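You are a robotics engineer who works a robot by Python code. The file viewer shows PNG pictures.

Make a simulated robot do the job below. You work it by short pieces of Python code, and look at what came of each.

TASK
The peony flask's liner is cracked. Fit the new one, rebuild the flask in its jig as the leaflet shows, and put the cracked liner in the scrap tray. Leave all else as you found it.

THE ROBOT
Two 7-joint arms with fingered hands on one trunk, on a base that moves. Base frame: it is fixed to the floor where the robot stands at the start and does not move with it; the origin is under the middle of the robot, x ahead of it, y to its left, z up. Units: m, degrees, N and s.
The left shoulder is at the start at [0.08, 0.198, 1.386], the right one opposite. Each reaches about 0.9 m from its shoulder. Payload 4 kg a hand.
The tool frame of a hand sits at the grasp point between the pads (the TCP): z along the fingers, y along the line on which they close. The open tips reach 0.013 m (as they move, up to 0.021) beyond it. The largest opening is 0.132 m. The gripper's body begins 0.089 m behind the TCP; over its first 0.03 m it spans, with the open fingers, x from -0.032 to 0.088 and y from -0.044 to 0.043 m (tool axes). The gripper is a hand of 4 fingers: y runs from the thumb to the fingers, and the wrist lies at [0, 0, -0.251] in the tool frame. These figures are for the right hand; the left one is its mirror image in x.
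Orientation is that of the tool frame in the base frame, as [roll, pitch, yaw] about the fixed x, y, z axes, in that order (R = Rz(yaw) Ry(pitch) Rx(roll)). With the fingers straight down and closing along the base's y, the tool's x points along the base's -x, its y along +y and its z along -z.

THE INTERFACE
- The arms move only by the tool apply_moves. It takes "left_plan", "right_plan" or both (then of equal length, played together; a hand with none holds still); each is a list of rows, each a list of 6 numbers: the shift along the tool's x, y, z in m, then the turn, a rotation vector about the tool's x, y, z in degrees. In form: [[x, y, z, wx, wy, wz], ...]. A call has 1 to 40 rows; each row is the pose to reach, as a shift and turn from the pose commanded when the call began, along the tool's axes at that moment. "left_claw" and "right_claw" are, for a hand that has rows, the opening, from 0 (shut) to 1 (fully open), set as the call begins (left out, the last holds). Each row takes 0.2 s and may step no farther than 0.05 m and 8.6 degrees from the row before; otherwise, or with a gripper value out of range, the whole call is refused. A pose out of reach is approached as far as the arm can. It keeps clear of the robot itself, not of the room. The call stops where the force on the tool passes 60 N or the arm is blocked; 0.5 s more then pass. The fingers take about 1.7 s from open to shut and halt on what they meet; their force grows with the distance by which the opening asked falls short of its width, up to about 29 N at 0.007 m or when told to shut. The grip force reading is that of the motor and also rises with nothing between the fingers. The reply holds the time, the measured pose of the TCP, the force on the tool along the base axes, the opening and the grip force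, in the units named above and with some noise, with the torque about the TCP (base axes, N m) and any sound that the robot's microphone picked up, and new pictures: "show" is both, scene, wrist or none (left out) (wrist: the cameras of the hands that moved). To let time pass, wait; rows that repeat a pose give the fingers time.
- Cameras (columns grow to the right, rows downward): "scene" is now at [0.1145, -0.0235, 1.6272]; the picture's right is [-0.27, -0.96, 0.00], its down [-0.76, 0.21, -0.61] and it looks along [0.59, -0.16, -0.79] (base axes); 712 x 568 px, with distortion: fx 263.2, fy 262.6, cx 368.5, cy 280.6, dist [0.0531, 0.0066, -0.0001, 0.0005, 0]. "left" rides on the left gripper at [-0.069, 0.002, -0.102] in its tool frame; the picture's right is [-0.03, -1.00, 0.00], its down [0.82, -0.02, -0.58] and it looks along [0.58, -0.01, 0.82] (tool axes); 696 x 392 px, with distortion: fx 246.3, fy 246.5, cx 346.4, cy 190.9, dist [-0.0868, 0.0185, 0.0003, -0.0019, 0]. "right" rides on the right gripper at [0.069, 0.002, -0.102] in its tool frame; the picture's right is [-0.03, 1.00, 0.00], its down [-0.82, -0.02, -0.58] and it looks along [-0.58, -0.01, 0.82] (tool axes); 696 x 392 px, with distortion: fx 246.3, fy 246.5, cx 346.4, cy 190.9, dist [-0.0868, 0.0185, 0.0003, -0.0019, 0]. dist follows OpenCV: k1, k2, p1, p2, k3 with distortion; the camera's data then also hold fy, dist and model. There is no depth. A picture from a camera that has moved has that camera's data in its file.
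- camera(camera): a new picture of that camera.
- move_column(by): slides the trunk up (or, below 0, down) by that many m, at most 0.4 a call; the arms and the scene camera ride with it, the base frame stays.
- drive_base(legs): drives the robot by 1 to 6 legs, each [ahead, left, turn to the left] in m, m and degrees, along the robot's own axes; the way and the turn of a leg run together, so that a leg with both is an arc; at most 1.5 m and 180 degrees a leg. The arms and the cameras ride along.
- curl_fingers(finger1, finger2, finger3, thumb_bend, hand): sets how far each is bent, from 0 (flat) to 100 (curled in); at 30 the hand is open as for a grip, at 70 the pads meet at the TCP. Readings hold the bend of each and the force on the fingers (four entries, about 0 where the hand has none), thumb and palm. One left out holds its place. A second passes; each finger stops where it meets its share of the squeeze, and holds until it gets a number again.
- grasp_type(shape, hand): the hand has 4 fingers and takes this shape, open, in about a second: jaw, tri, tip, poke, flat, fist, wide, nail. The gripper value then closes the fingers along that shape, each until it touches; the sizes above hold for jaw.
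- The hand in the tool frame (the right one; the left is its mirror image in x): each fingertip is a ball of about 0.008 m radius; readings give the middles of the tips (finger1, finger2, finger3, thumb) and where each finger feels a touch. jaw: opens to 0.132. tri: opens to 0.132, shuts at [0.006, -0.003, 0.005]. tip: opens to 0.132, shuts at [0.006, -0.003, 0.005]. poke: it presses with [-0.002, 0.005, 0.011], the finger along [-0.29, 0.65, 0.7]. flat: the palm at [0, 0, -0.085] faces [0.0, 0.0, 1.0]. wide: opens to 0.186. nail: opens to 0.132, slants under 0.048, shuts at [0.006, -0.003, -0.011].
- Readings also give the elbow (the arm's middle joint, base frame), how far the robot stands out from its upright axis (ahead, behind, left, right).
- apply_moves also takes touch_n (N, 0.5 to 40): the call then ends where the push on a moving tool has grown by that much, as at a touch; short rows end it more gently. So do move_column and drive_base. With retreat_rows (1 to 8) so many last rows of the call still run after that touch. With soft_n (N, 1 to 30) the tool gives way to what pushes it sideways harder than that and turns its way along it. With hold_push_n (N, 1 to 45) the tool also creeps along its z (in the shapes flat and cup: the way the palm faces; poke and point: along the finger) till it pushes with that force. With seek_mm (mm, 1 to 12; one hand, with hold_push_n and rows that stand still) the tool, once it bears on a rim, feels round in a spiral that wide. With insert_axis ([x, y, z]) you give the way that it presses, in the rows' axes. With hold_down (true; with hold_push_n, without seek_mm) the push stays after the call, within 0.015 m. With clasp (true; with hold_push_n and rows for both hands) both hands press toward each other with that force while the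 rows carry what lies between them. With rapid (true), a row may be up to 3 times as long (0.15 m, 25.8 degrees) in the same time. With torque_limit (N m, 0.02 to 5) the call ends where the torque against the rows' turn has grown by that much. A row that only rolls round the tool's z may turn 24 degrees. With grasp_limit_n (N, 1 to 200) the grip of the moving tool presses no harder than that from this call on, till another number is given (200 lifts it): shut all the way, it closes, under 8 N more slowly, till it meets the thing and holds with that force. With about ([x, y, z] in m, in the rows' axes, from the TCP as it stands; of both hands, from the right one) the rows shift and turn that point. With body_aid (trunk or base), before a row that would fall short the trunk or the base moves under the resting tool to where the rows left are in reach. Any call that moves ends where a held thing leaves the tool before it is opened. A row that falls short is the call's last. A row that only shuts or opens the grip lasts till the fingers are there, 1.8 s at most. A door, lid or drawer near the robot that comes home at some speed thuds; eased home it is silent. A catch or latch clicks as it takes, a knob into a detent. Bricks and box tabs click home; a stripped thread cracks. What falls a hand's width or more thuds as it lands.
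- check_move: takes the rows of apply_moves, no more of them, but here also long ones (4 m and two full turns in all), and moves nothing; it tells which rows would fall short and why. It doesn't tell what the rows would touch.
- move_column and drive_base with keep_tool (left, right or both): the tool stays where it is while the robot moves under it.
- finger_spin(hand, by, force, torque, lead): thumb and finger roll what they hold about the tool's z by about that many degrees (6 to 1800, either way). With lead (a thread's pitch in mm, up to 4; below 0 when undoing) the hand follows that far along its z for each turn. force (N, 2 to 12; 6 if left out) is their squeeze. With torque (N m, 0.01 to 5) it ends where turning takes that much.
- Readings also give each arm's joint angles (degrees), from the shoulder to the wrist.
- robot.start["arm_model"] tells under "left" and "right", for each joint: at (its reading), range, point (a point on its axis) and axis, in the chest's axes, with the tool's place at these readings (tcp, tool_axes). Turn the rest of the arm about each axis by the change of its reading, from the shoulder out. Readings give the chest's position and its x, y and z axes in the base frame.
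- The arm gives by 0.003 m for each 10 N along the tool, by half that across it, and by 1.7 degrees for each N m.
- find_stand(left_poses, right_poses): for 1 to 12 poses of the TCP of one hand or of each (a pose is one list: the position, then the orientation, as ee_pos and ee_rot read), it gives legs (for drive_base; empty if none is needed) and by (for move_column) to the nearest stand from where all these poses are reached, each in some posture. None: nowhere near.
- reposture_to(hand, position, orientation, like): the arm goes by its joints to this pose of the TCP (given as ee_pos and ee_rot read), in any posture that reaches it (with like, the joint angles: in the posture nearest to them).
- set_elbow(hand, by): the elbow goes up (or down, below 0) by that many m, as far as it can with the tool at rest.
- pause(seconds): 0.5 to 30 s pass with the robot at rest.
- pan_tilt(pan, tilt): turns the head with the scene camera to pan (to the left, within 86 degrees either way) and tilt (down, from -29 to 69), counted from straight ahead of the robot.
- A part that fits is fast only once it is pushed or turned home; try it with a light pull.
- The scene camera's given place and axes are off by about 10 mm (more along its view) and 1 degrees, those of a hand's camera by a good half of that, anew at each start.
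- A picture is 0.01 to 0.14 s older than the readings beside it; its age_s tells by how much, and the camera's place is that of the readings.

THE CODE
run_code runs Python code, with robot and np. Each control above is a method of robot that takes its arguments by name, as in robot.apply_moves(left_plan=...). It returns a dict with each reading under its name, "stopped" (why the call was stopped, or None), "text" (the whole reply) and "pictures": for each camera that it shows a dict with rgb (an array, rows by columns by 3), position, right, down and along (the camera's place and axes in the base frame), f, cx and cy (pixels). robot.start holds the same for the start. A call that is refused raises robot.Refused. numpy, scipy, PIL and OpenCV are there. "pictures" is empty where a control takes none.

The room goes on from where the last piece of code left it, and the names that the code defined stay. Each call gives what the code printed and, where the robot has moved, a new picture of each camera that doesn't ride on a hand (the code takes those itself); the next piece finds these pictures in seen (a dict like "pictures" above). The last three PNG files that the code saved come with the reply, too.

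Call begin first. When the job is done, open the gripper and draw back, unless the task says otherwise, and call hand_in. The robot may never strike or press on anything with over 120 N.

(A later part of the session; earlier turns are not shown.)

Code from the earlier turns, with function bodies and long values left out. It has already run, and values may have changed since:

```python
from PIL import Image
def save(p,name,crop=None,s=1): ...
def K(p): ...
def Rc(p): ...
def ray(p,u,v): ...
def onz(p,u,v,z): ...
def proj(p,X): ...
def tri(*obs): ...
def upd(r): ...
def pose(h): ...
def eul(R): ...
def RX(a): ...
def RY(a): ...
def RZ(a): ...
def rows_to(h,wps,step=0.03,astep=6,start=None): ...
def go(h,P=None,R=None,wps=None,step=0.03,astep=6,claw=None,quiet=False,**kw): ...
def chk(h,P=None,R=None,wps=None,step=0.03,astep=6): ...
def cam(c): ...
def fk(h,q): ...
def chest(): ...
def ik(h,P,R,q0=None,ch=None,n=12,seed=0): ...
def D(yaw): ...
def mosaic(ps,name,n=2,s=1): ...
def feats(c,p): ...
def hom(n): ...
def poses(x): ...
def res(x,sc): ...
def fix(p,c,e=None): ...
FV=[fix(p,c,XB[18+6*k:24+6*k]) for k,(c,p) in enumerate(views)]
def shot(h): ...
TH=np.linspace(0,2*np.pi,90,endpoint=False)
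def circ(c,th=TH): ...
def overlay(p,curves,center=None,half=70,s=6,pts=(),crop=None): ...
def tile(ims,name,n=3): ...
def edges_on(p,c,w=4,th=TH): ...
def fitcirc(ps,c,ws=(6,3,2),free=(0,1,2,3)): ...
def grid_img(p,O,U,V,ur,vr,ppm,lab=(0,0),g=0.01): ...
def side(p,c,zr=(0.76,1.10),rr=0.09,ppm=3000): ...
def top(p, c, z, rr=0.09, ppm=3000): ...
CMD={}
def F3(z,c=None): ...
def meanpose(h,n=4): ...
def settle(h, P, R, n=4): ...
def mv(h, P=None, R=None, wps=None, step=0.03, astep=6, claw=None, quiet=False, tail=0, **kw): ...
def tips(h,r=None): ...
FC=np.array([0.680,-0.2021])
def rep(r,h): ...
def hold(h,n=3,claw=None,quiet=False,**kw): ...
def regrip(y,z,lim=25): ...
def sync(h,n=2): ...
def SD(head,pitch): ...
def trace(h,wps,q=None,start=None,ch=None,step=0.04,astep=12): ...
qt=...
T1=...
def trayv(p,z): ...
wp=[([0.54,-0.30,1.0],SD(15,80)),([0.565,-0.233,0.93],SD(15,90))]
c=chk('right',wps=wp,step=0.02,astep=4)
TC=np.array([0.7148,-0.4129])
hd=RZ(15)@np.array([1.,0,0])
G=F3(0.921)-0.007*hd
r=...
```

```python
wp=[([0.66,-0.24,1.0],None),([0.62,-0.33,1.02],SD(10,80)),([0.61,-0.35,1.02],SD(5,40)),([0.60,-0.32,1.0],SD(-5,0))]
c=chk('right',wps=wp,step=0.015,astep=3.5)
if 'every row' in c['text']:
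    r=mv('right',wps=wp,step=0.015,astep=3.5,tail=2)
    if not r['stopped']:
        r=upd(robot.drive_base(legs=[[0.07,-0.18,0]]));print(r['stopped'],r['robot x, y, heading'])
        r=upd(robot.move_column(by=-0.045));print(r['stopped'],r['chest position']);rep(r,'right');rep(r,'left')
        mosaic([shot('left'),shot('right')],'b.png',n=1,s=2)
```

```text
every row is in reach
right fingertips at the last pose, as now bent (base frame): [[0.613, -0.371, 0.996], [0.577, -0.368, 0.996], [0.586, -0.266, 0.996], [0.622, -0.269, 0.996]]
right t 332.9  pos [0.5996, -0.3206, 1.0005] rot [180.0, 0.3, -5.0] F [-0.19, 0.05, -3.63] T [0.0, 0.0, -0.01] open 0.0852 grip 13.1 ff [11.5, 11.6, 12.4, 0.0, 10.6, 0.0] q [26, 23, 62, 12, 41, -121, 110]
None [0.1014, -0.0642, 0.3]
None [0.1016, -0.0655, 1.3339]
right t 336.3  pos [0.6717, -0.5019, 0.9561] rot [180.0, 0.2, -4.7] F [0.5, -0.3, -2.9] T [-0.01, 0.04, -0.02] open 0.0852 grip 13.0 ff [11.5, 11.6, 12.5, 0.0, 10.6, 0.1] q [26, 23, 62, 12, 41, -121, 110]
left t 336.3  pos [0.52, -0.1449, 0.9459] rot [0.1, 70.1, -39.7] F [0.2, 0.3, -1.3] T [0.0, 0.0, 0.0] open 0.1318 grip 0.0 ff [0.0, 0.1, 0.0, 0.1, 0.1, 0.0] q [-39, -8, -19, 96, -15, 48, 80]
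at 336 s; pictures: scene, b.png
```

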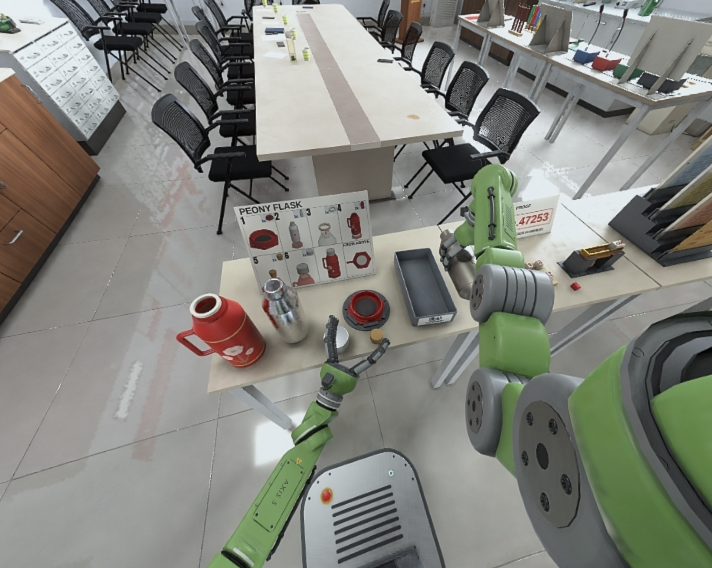

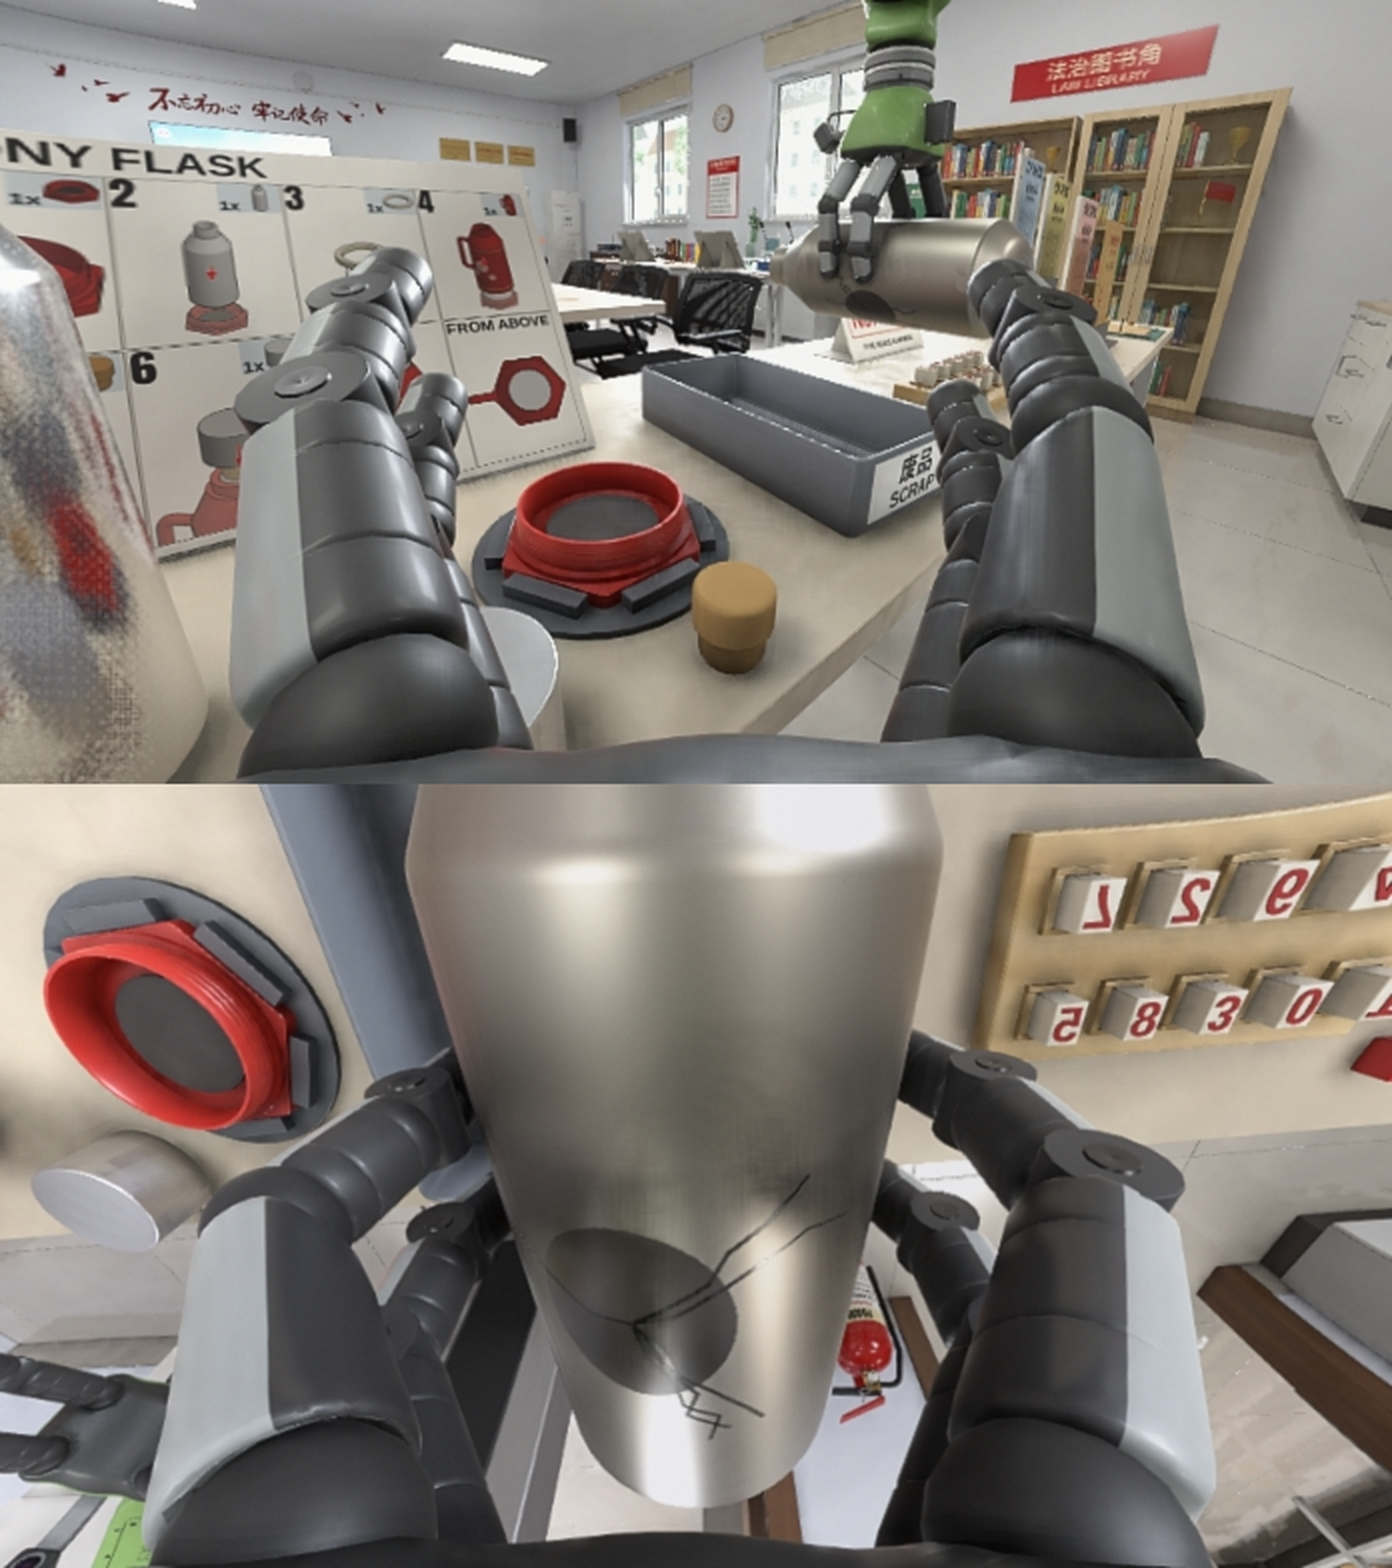

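```python
CMD['left']=pose('left')
sync('right')
fw=RZ(-5)@np.array([1.,0,0]);lf=RZ(-5)@np.array([0,1.,0])
TP=F3(0.90,TC)-0.0025*fw
wp=[(TP+[0,0,0.05],SD(-5,0)),(TP,None)]
c=chk('right',wps=wp+[(TP-[0,0,0.07],None)],step=0.015)
if 'every row' in c['text']:
    mv('right',wps=wp,step=0.012,tail=1)
    a=shot('left');b=shot('right');s=shot('scene')
    def rect(c,hx,hy):
        t=np.linspace(-1,1,40)[:,None]
        return np.concatenate([c+hx*fw*t+hy*lf,c+hx*fw*t-hy*lf,c+hx*fw+hy*lf*t,c-hx*fw+hy*lf*t])
    P,R=pose('right');th=TH[:,None]
    ring=lambda x,r:P+R@np.array([x,0,0.006])+r*(np.cos(th)*R[:,1]+np.sin(th)*R[:,2])
    cur=[rect(F3(0.84,TC),0.14,0.065),ring(-0.112,0.047),ring(0.127,0.0225),ring(0.06,0.047)]
    tile([overlay(a,cur,crop=(290,90,520,290),s=4),overlay(s,cur,center=F3(0.87,TC),half=65,s=6)],'a.png')
    Image.fromarray(overlay(b,cur[:1],crop=(0,0,696,392),s=2)).save('b.png')
```

```text
sync [  72.05 -181.85  -44.3 ] [0.0211 0.2491 0.3   ]
every row is in reach
right fingertips at the last pose, as now bent (base frame): [[0.726, -0.463, 0.825], [0.69, -0.46, 0.825], [0.699, -0.359, 0.824], [0.734, -0.362, 0.825]]
right t 340.5  pos [0.7128, -0.4125, 0.899] rot [179.9, -0.1, -5.2] F [0.5, -0.3, -3.6] T [0.01, 0.01, 0.01] open 0.0852 grip 13.2 ff [11.5, 11.7, 12.4, 0.0, 10.6, 0.0] q [16, 25, 49, 19, 37, -114, 117]
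at 341 s; pictures: scene, a.png, b.png
```

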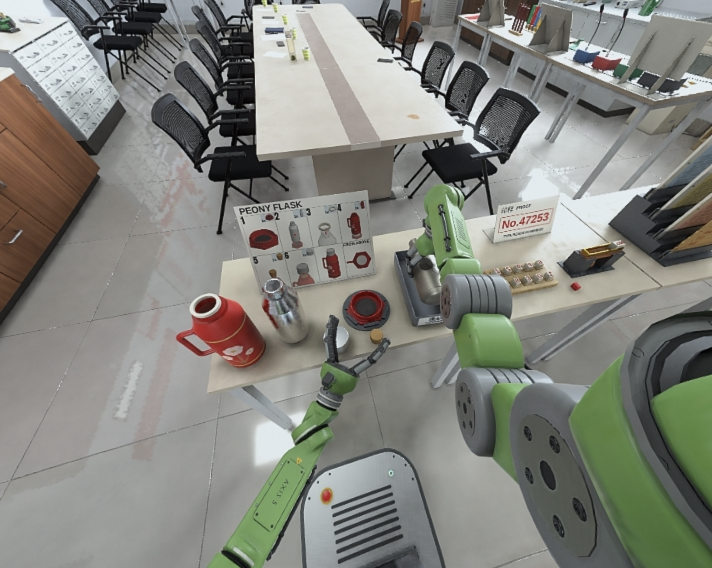

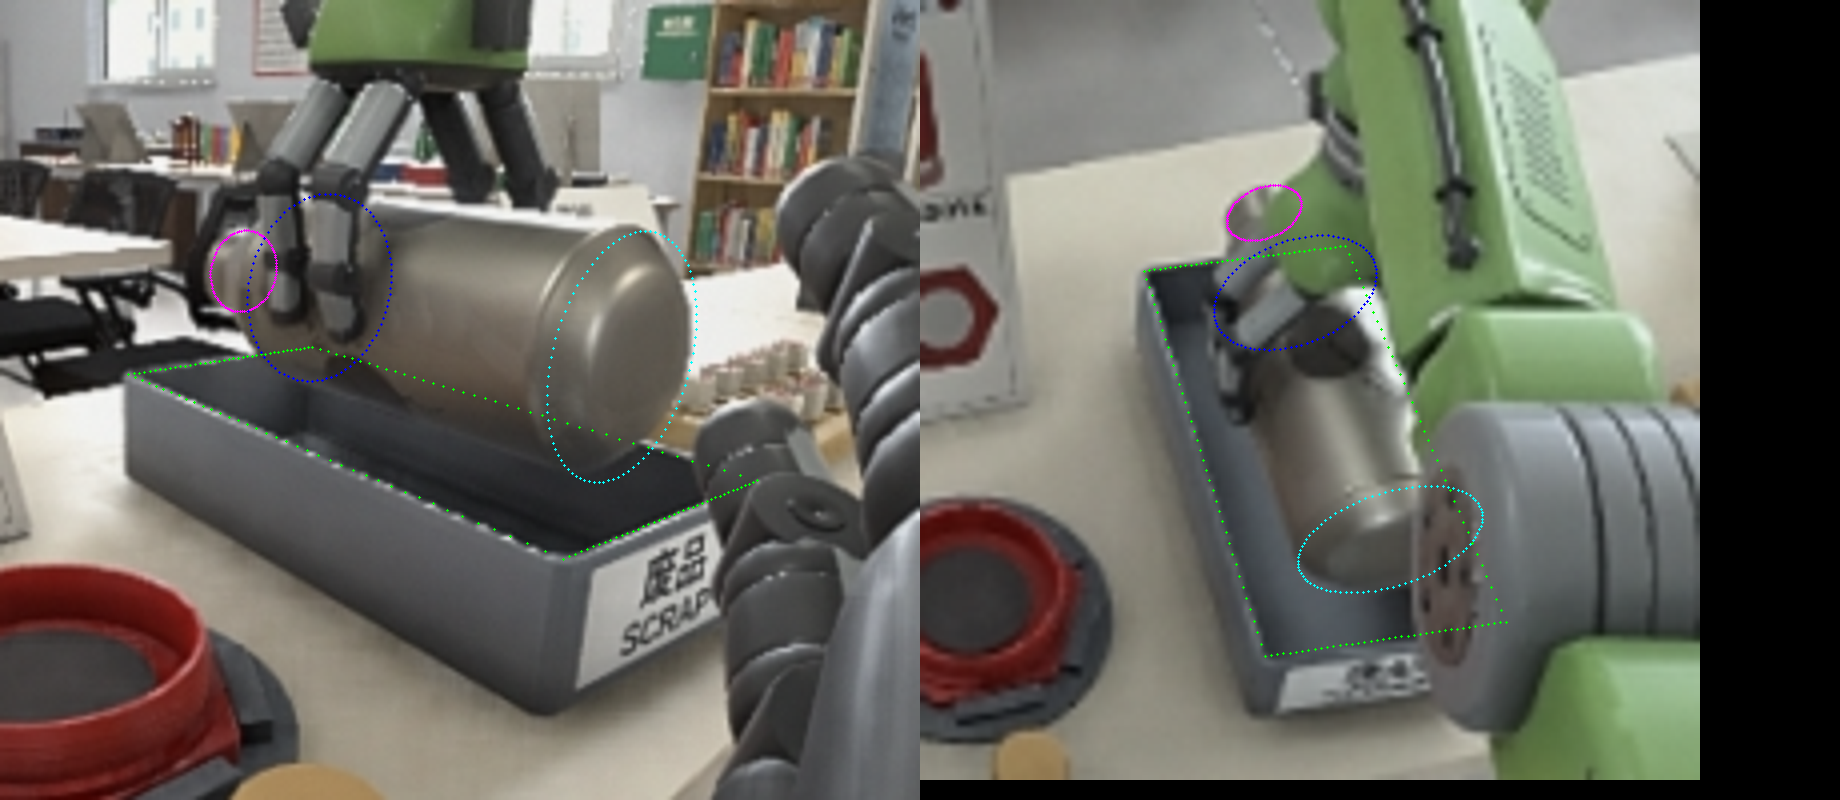

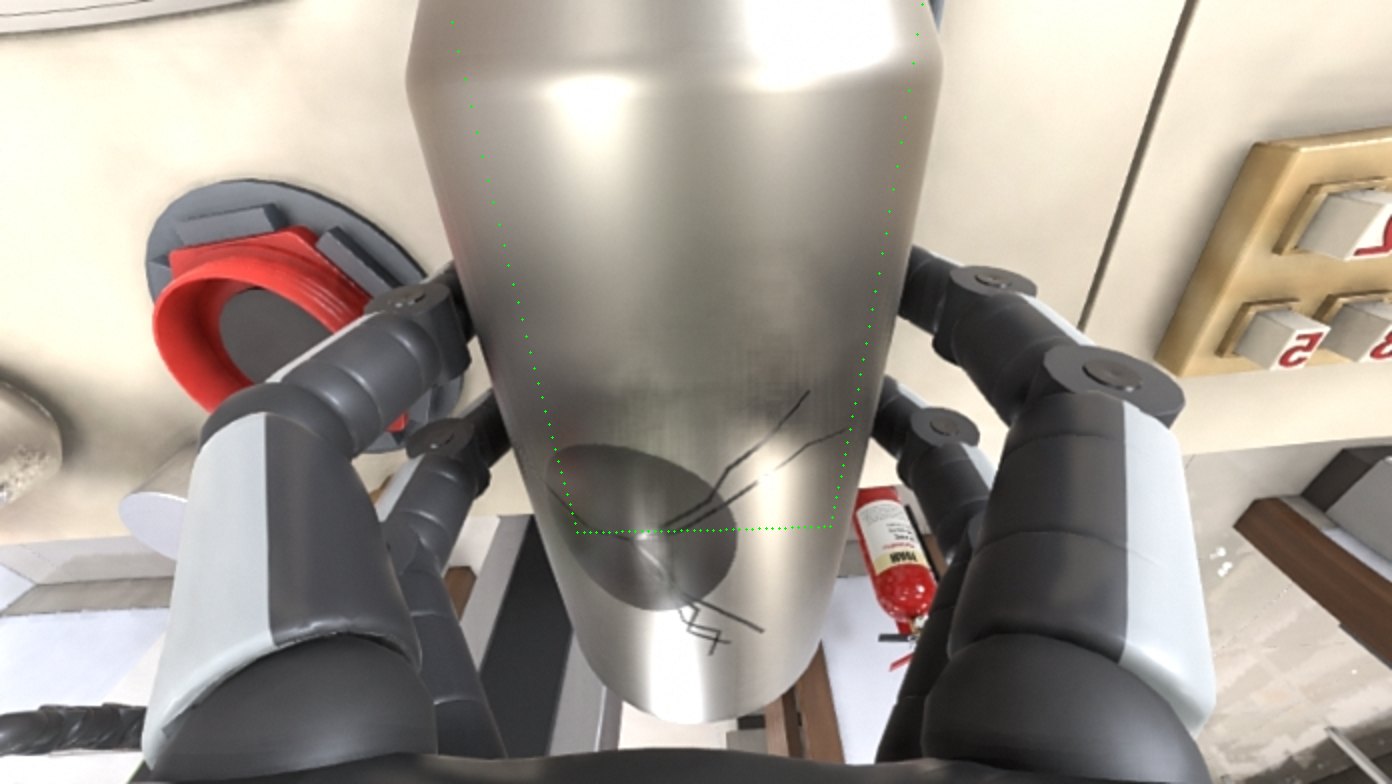

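```python
TP=TP-0.001*lf
r=mv('right',F3(0.828,TP),step=0.002,touch_n=4)
r=hold('right',3)
a=shot('left');Image.fromarray(overlay(a,[],crop=(290,110,520,290),s=5)).save('a.png')
```

```text
!! ["stopped in row 35 (right hand): the force on the tool changed by as much as was asked; the commanded pose now lies on the row's line, as far along as the tool got"]
right t 348.1 STOP pos [0.71, -0.4134, 0.8363] rot [179.8, -0.2, -5.2] F [1.2, -0.8, -1.3] T [-0.02, -0.06, 0.01] open 0.0852 grip 13.2 ff [11.7, 11.9, 12.6, 0.0, 10.8, 0.0] q [16, 28, 38, 20, 32, -103, 112]
right t 348.9  pos [0.7096, -0.4129, 0.8363] rot [179.8, -0.2, -5.2] F [0.05, -0.14, -1.69] T [-0.03, 0.01, 0.03] open 0.0857 grip 13.1 ff [11.6, 12.0, 12.5, 0.0, 10.8, 0.0] q [16, 28, 38, 20, 32, -103, 112]
   touch [[0.0183, 0.0456, 0.0049], [-0.0185, 0.045, 0.0055], [-0.0174, -0.0473, 0.0052], [0.0177, -0.0471, 0.005]]
at 349 s; pictures: scene, a.png
```

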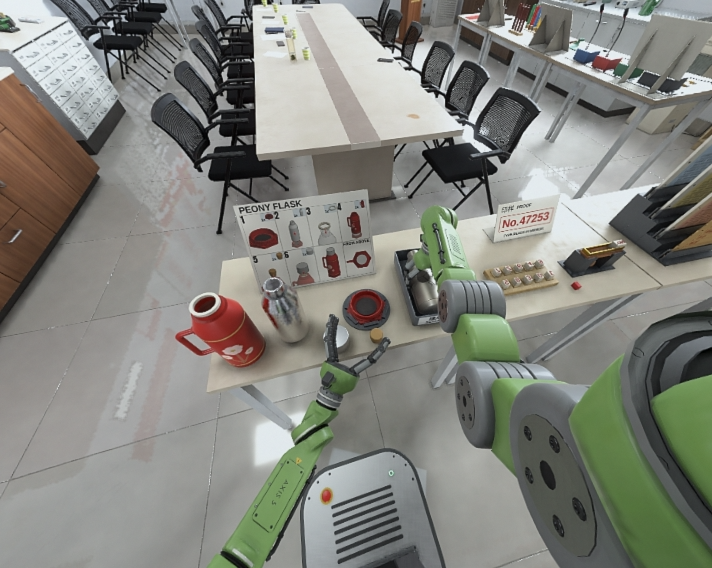

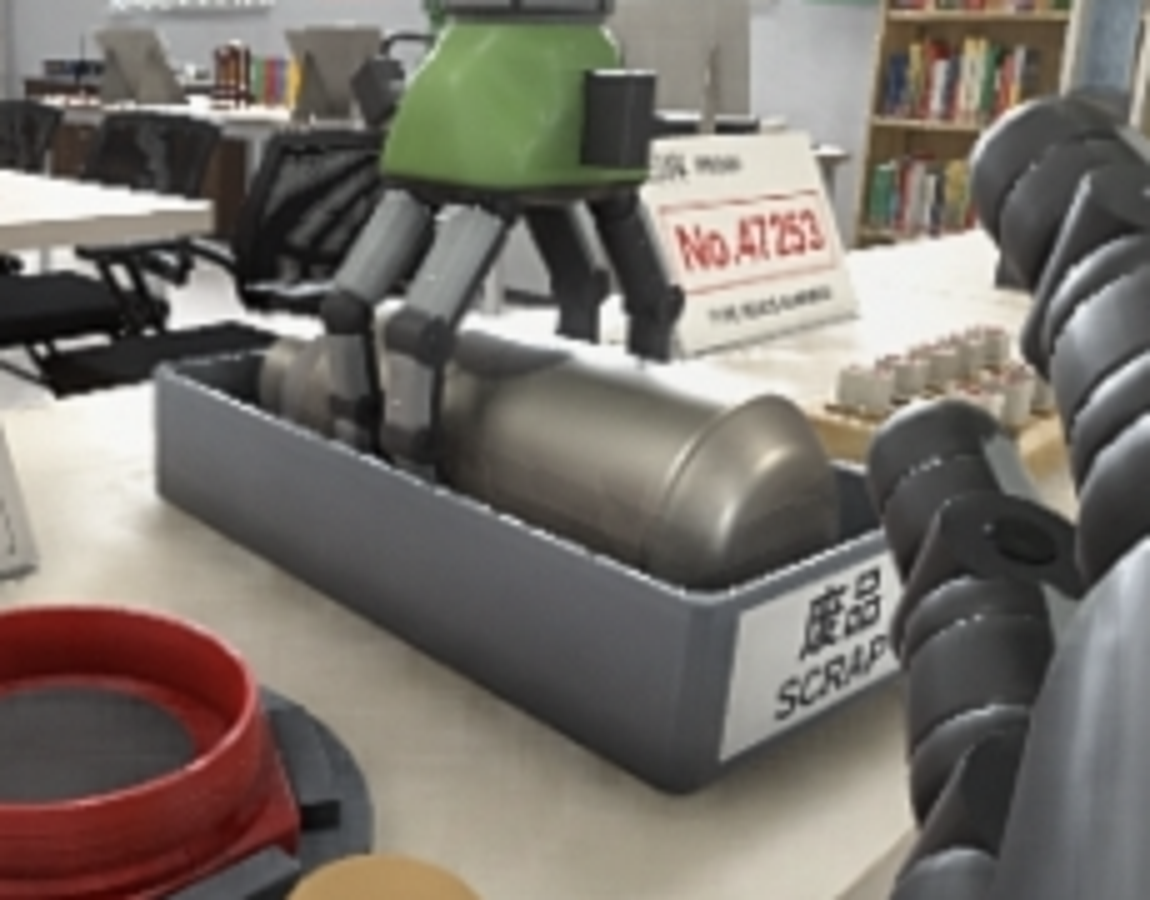

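```python
P=CMD['right'][0]
mv('right',P-[0,0,0.0006],tail=2)
hold('right',5,claw=0.715)
r=mv('right',P+[0,0,0.04],step=0.004,touch_n=4)
if not r['stopped']:
    mv('right',P+[0,0,0.16],step=0.02)
mosaic([shot('left'),shot('right')],'b.png',n=1,s=2)
```

```text
right t 349.6  pos [0.7118, -0.4126, 0.8368] rot [179.8, -0.2, -5.2] F [1.19, 0.28, -0.3] T [0.0, 0.02, -0.01] open 0.0859 grip 12.6 ff [11.5, 11.9, 12.6, 0.0, 10.9, 0.0] q [16, 28, 38, 20, 32, -104, 112]
right t 351.5  pos [0.7103, -0.4141, 0.8347] rot [-180.0, -0.1, -5.2] F [0.22, -1.13, 1.35] T [0.11, 0.01, -0.01] open 0.0943 grip 0.0 ff [0.3, 0.4, 4.0, 0.1, 0.0, 0.0] q [16, 28, 38, 20, 32, -103, 111]
   touch [[0.0178, 0.0657, -0.0035], [-0.0181, 0.0668, -0.0051], [-0.0178, -0.0644, -0.003], None]
right t 354.2  pos [0.7139, -0.413, 0.8758] rot [179.9, -0.1, -5.2] F [-0.2, -0.5, 0.4] T [-0.02, -0.01, -0.01] open 0.0953 grip 0.1 ff [0.0, 0.0, 0.1, 0.0, 0.0, 0.0] q [16, 26, 46, 19, 36, -110, 115]
right t 355.9  pos [0.7125, -0.4145, 0.9958] rot [179.8, -0.2, -5.2] F [0.2, 0.5, -0.4] T [-0.01, -0.01, 0.02] open 0.0953 grip 0.1 ff [0.0, 0.1, 0.1, 0.1, 0.0, 0.1] q [16, 27, 61, 16, 47, -130, 126]
at 356 s; pictures: scene, b.png
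```

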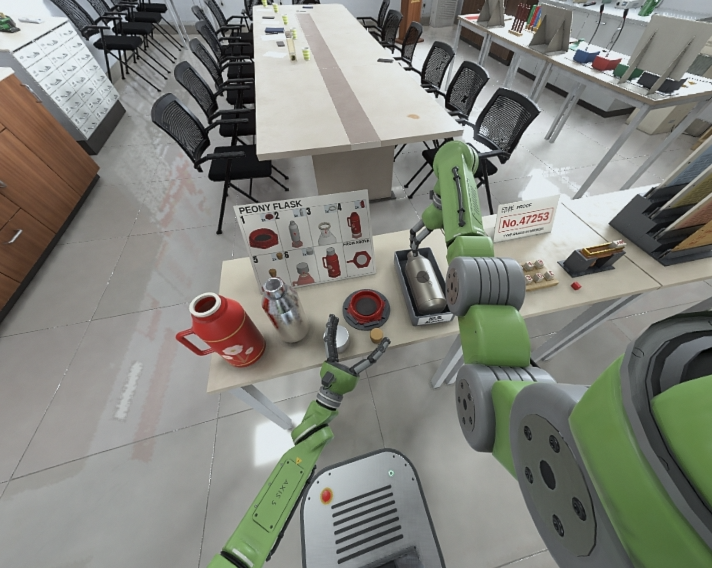

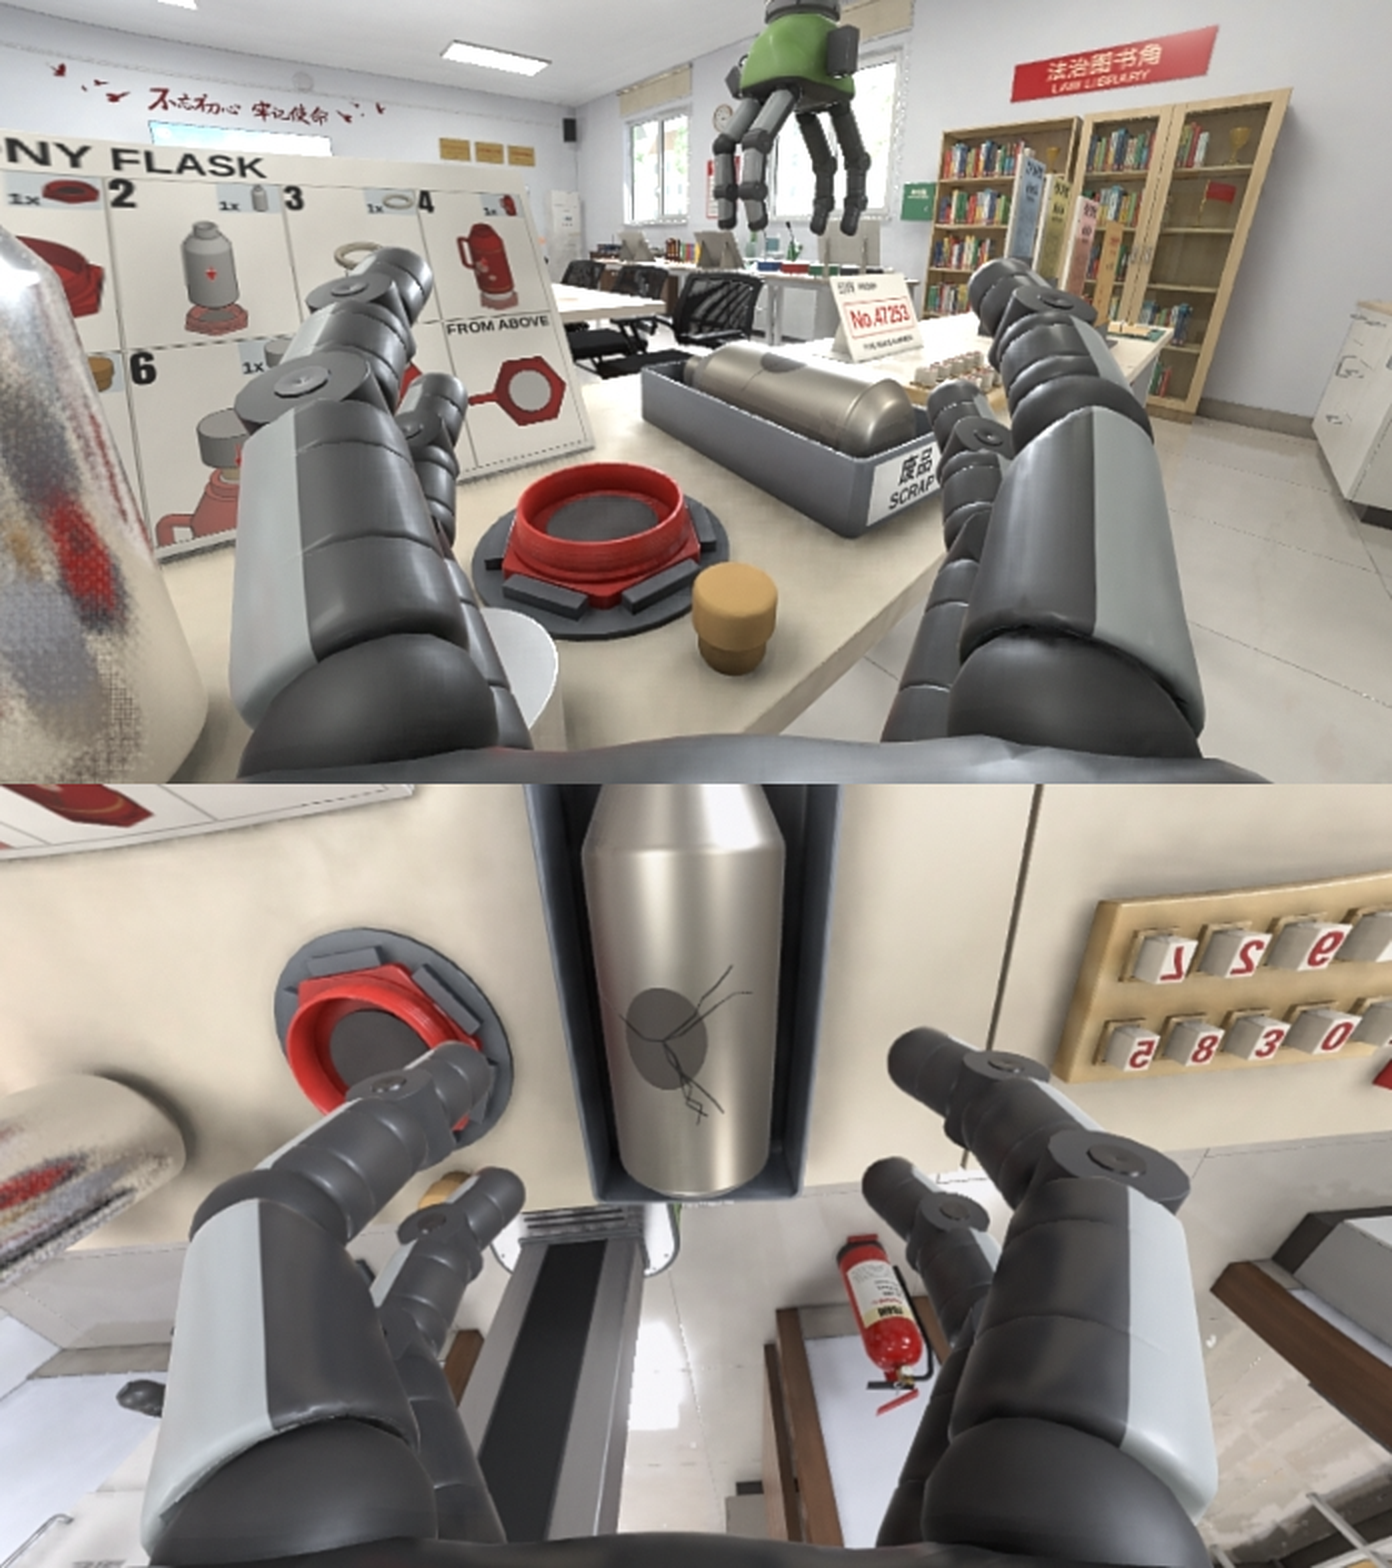

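```python
r=upd(robot.move_column(by=0.047))
r=upd(robot.drive_base(legs=[[-0.072,0.185,0]]));print(r['stopped'],r['robot x, y, heading'],r['chest position']);rep(r,'right');rep(r,'left')
CMD['left']=pose('left');sync('right')
BV=[]
for y in (180,250,315):
    mv('right',F3(1.0),D(y),tail=1,astep=8);BV.append(shot('right'))
a=shot('left')
base=fitcirc(BV,[*FC,0.814,0.049],ws=(3,2,1.5))
tile([top(b,FC,0.814) for b in BV],'a.png')
```

```text
None [0.0253, 0.1134, 0.5] [0.0276, 0.1176, 1.3761]
right t 359.3  pos [0.6394, -0.2306, 1.0421] rot [179.8, -0.2, -5.1] F [-0.1, 0.1, 0.1] T [0.0, -0.04, -0.02] open 0.0953 grip 0.1 ff [0.0, 0.0, 0.1, 0.0, 0.1, 0.1] q [16, 27, 60, 18, 48, -131, 127]
left t 359.3  pos [0.4468, 0.0386, 0.9912] rot [0.0, 70.0, -39.7] F [0.1, 0.0, -0.3] T [-0.01, -0.01, -0.02] open 0.1318 grip 0.1 ff [0.0, 0.0, 0.0, 0.0, 0.1, 0.0] q [-39, -8, -20, 98, -14, 47, 80]
sync [-70.15 181.2   45.95] [0.1041 0.0408 0.1003]
right t 361.6  pos [0.6802, -0.2027, 1.0005] rot [-180.0, 0.0, -0.3] F [-1.2, -1.0, 0.5] T [0.03, 0.0, -0.03] open 0.0953 grip 0.0 ff [0.1, 0.0, 0.0, 0.0, 0.0, 0.1] q [13, 38, 42, 17, 41, -120, 119]
right t 364.0  pos [0.6802, -0.2027, 0.9993] rot [-179.9, 0.1, 70.0] F [-0.8, 0.3, 0.2] T [0.02, 0.05, 0.0] open 0.0953 grip 0.0 ff [0.0, 0.0, 0.0, 0.0, 0.0, 0.0] q [12, 38, 35, 27, 44, -125, 52]
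right t 366.2  pos [0.6801, -0.2028, 0.9982] rot [-180.0, -0.2, 135.4] F [0.2, -0.6, -0.1] T [0.02, -0.01, -0.01] open 0.0953 grip 0.0 ff [0.0, 0.1, 0.0, 0.1, 0.0, 0.1] q [12, 40, 28, 35, 47, -130, -10]
circle [ 0.6802 -0.202   0.8163  0.0491] med 0.29558964217610273 270
at 366 s; pictures: scene, a.png
```

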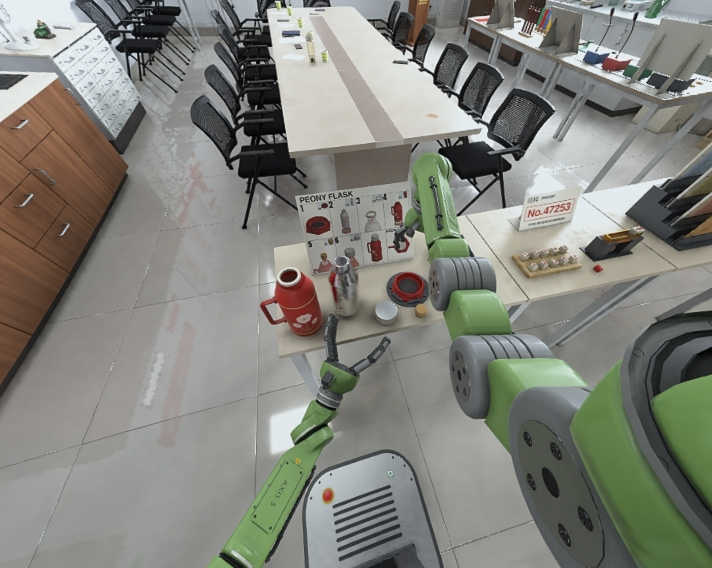

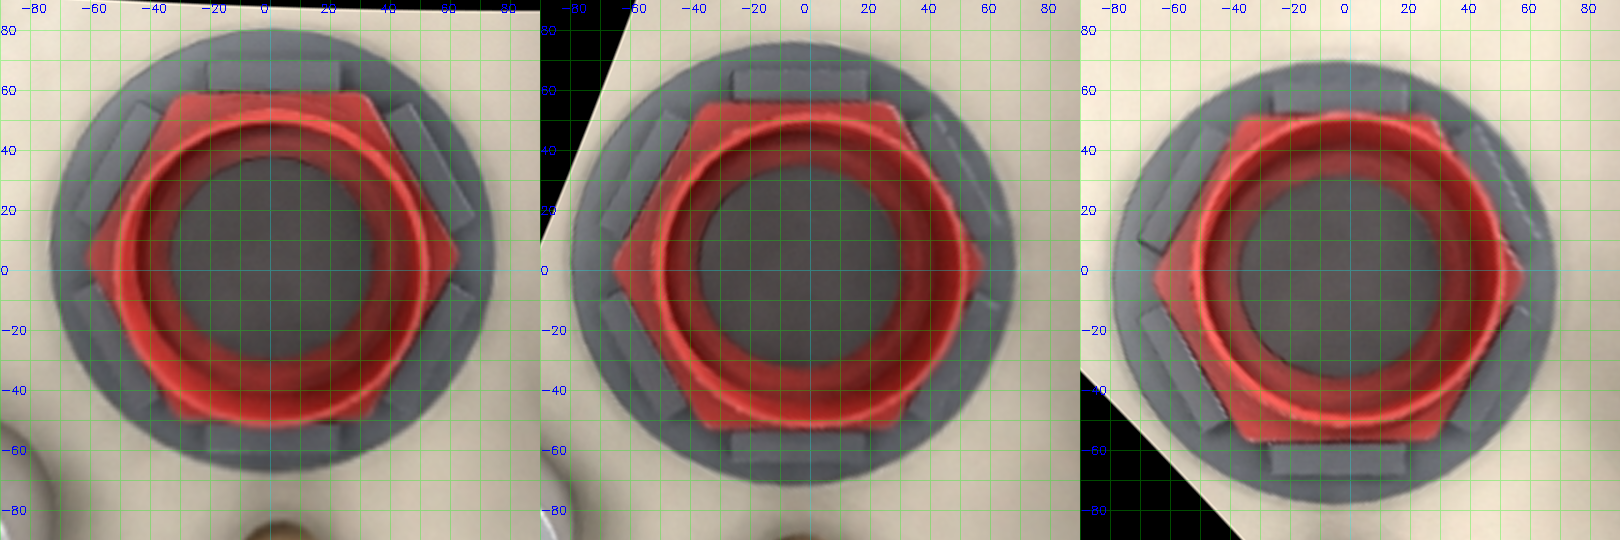

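```python
FC=np.array([0.6802,-0.2020])
NL=np.array([0.6578,0.0413])
mv('right',wps=[(F3(1.08),None),(F3(1.08,NL),None)],step=0.02,claw=0.55,tail=1)
b1=shot('right')
mv('right',F3(1.06,NL),D(270),tail=1);b2=shot('right')
mv('right',F3(1.06,NL),D(315),tail=1);b3=shot('right')
n=fitcirc([b1,b2,b3],[*NL,1.028,0.018],ws=(4,2),free=(0,1,3))
tile([top(b,NL,1.028,rr=0.05,ppm=5000) for b in(b1,b2,b3)],'a.png')
```

```text
right t 370.3  pos [0.6579, 0.0411, 1.0795] rot [-179.9, 0.0, 135.0] F [0.6, -0.3, -0.2] T [0.0, 0.01, -0.05] open 0.0718 grip 0.1 ff [0.1, 0.0, 0.0, 0.0, 0.0, 0.0] q [-12, 34, 51, 26, 57, -144, 25]
right t 372.2  pos [0.6565, 0.0419, 1.0596] rot [-179.9, 0.3, 89.9] F [-0.6, -0.1, 0.2] T [0.0, 0.01, -0.02] open 0.0718 grip 0.1 ff [0.0, 0.0, 0.0, 0.0, 0.0, 0.0] q [-12, 32, 56, 19, 50, -135, 63]
right t 374.2  pos [0.6577, 0.0395, 1.0599] rot [-179.9, 0.0, 135.0] F [-0.6, -0.2, -0.6] T [-0.01, -0.03, -0.04] open 0.0718 grip 0.1 ff [0.0, 0.1, 0.1, 0.0, 0.1, 0.0] q [-12, 32, 48, 29, 55, -142, 23]
circle [0.6575 0.0415 1.028  0.0187] med 0.9077555464907503 267
at 374 s; pictures: scene, a.png
```

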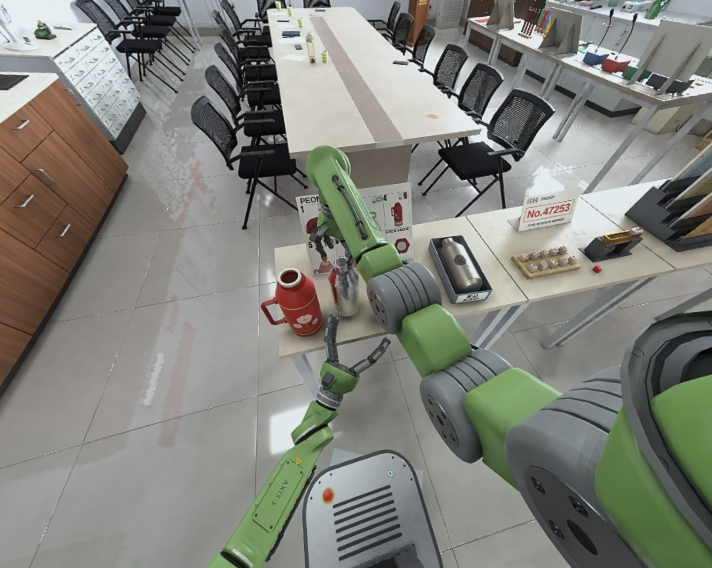

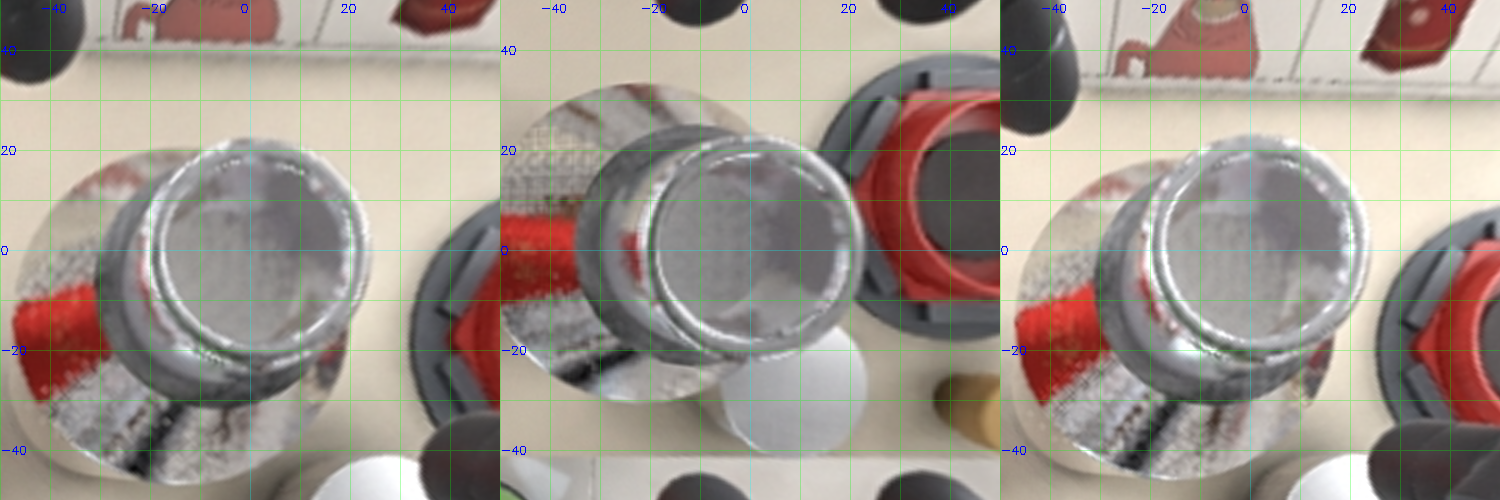

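```python
NL=np.array([0.658,0.041])
r=mv('right',F3(1.017,NL),step=0.005,touch_n=3)
if not r['stopped']:
    hold('right',8,claw=0,grasp_limit_n=16)
    print(tips('right'),tips('right').mean(0))
    ims=[side(shot('left'),NL,rr=0.08,zr=(0.76,1.14),ppm=2200)]
    r=mv('right',F3(1.025,NL),step=0.002,tail=5)
    ims.append(side(shot('left'),NL,rr=0.08,zr=(0.76,1.14),ppm=2200))
    hold('right',8)
    ims.append(side(shot('left'),NL,rr=0.08,zr=(0.76,1.14),ppm=2200))
    tile(ims,'a.png')
```

```text
right t 376.5  pos [0.658, 0.0418, 1.0173] rot [-179.9, 0.0, 134.9] F [-0.2, -0.5, -0.6] T [0.0, -0.02, -0.05] open 0.0718 grip 0.1 ff [0.0, 0.0, 0.1, 0.0, 0.0, 0.0] q [-12, 31, 42, 33, 50, -134, 18]
right t 379.7  pos [0.6579, 0.0417, 1.0173] rot [-179.9, 0.0, 134.9] F [-0.15, -0.02, 0.19] T [0.02, 0.06, 0.0] open 0.0268 grip 10.9 ff [9.1, 9.9, 8.7, 0.1, 10.3, 0.0] q [-12, 31, 42, 33, 50, -135, 18]
   touch [[0.0137, 0.0187, 0.0051], [-0.0151, 0.0172, 0.0053], [-0.0139, -0.0177, 0.0059], [0.0159, -0.0147, 0.0053]]
[[0.6602 0.069  1.012 ]
 [0.6856 0.0439 1.0121]
 [0.6564 0.0143 1.0126]
 [0.6297 0.0408 1.0113]] [0.658 0.042 1.012]
right t 382.2  pos [0.6582, 0.04, 1.024] rot [180.0, 0.0, 134.9] F [-0.04, -0.19, -3.52] T [-0.02, 0.01, -0.04] open 0.0266 grip 16.1 ff [13.8, 14.5, 13.4, 0.0, 15.3, 0.0] q [-12, 31, 44, 32, 51, -136, 19]
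right t 384.3  pos [0.6582, 0.04, 1.024] rot [180.0, 0.0, 134.9] F [0.05, -0.01, -3.48] T [-0.01, -0.01, 0.01] open 0.0264 grip 16.6 ff [13.6, 15.8, 14.7, 0.1, 17.9, 0.0] q [-12, 31, 44, 32, 51, -136, 19]
   touch [[0.0157, 0.0184, 0.0049], [-0.0151, 0.0174, 0.0044], [-0.0147, -0.0165, 0.0053], [0.0163, -0.0144, 0.0052]]
at 384 s; pictures: scene, a.png
```

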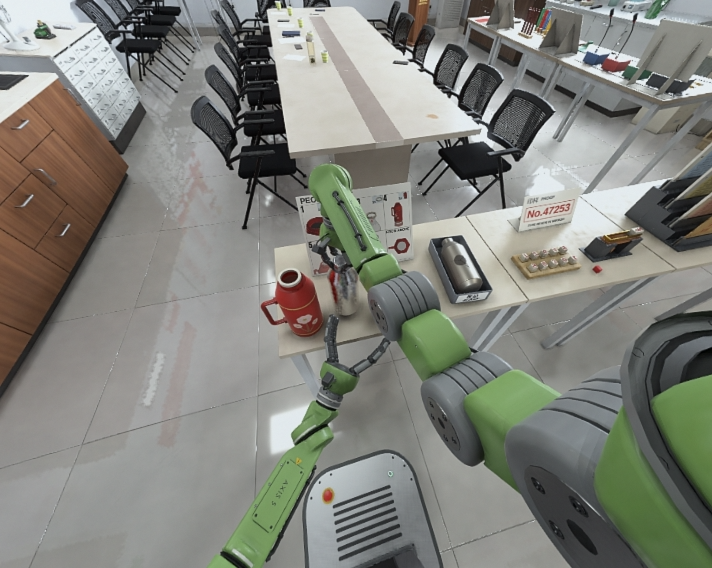

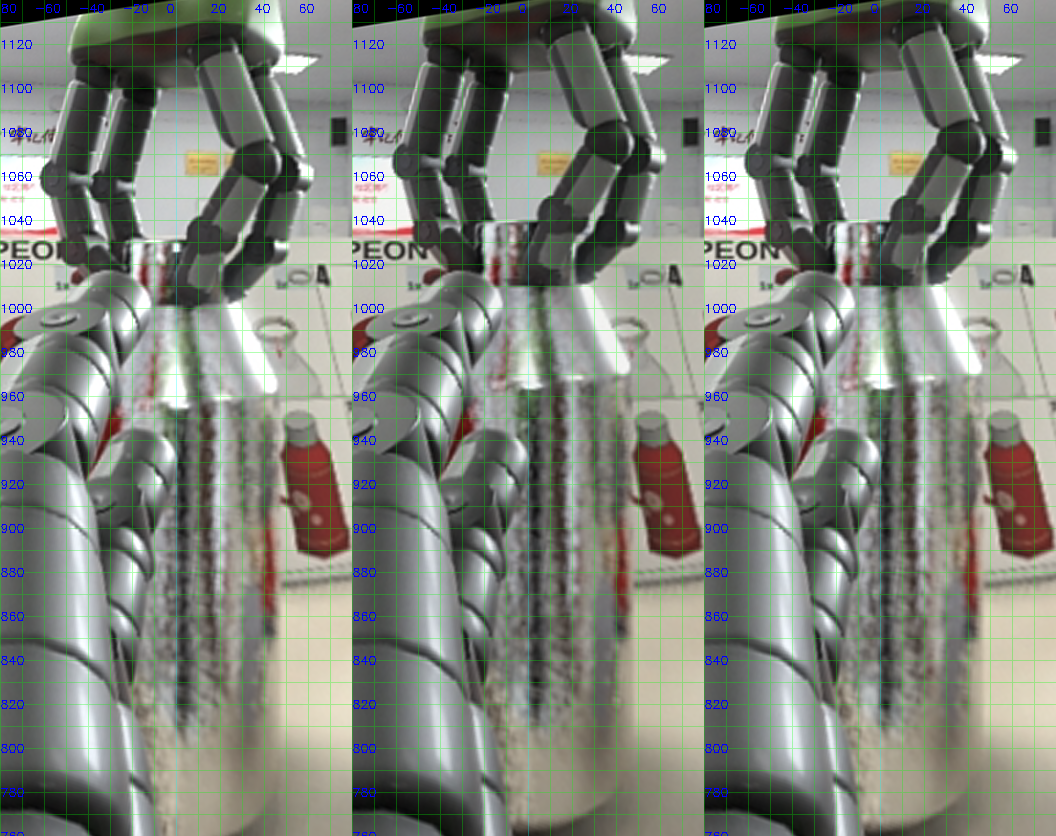

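```python
mv('right',wps=[(F3(1.09,NL),None),(F3(1.09),None),(F3(1.06),None)],step=0.012,tail=3)
a=shot('left');b=shot('right');s=shot('scene')
tile([side(a,FC,rr=0.08,zr=(0.76,1.10),ppm=3000),side(s,FC,rr=0.08,zr=(0.76,1.10),ppm=3000),top(b,FC,0.82,rr=0.08)],'a.png')
print(tips('right').mean(0))
```

```text
right t 392.1  pos [0.6808, -0.2017, 1.0601] rot [180.0, 0.0, 134.9] F [0.15, -0.06, -3.71] T [-0.02, -0.02, 0.02] open 0.0264 grip 16.0 ff [15.2, 16.7, 16.4, 0.0, 17.8, 0.0] q [12, 41, 39, 29, 53, -139, -3]
[ 0.6811 -0.2012  1.0556]
at 392 s; pictures: scene, a.png
```

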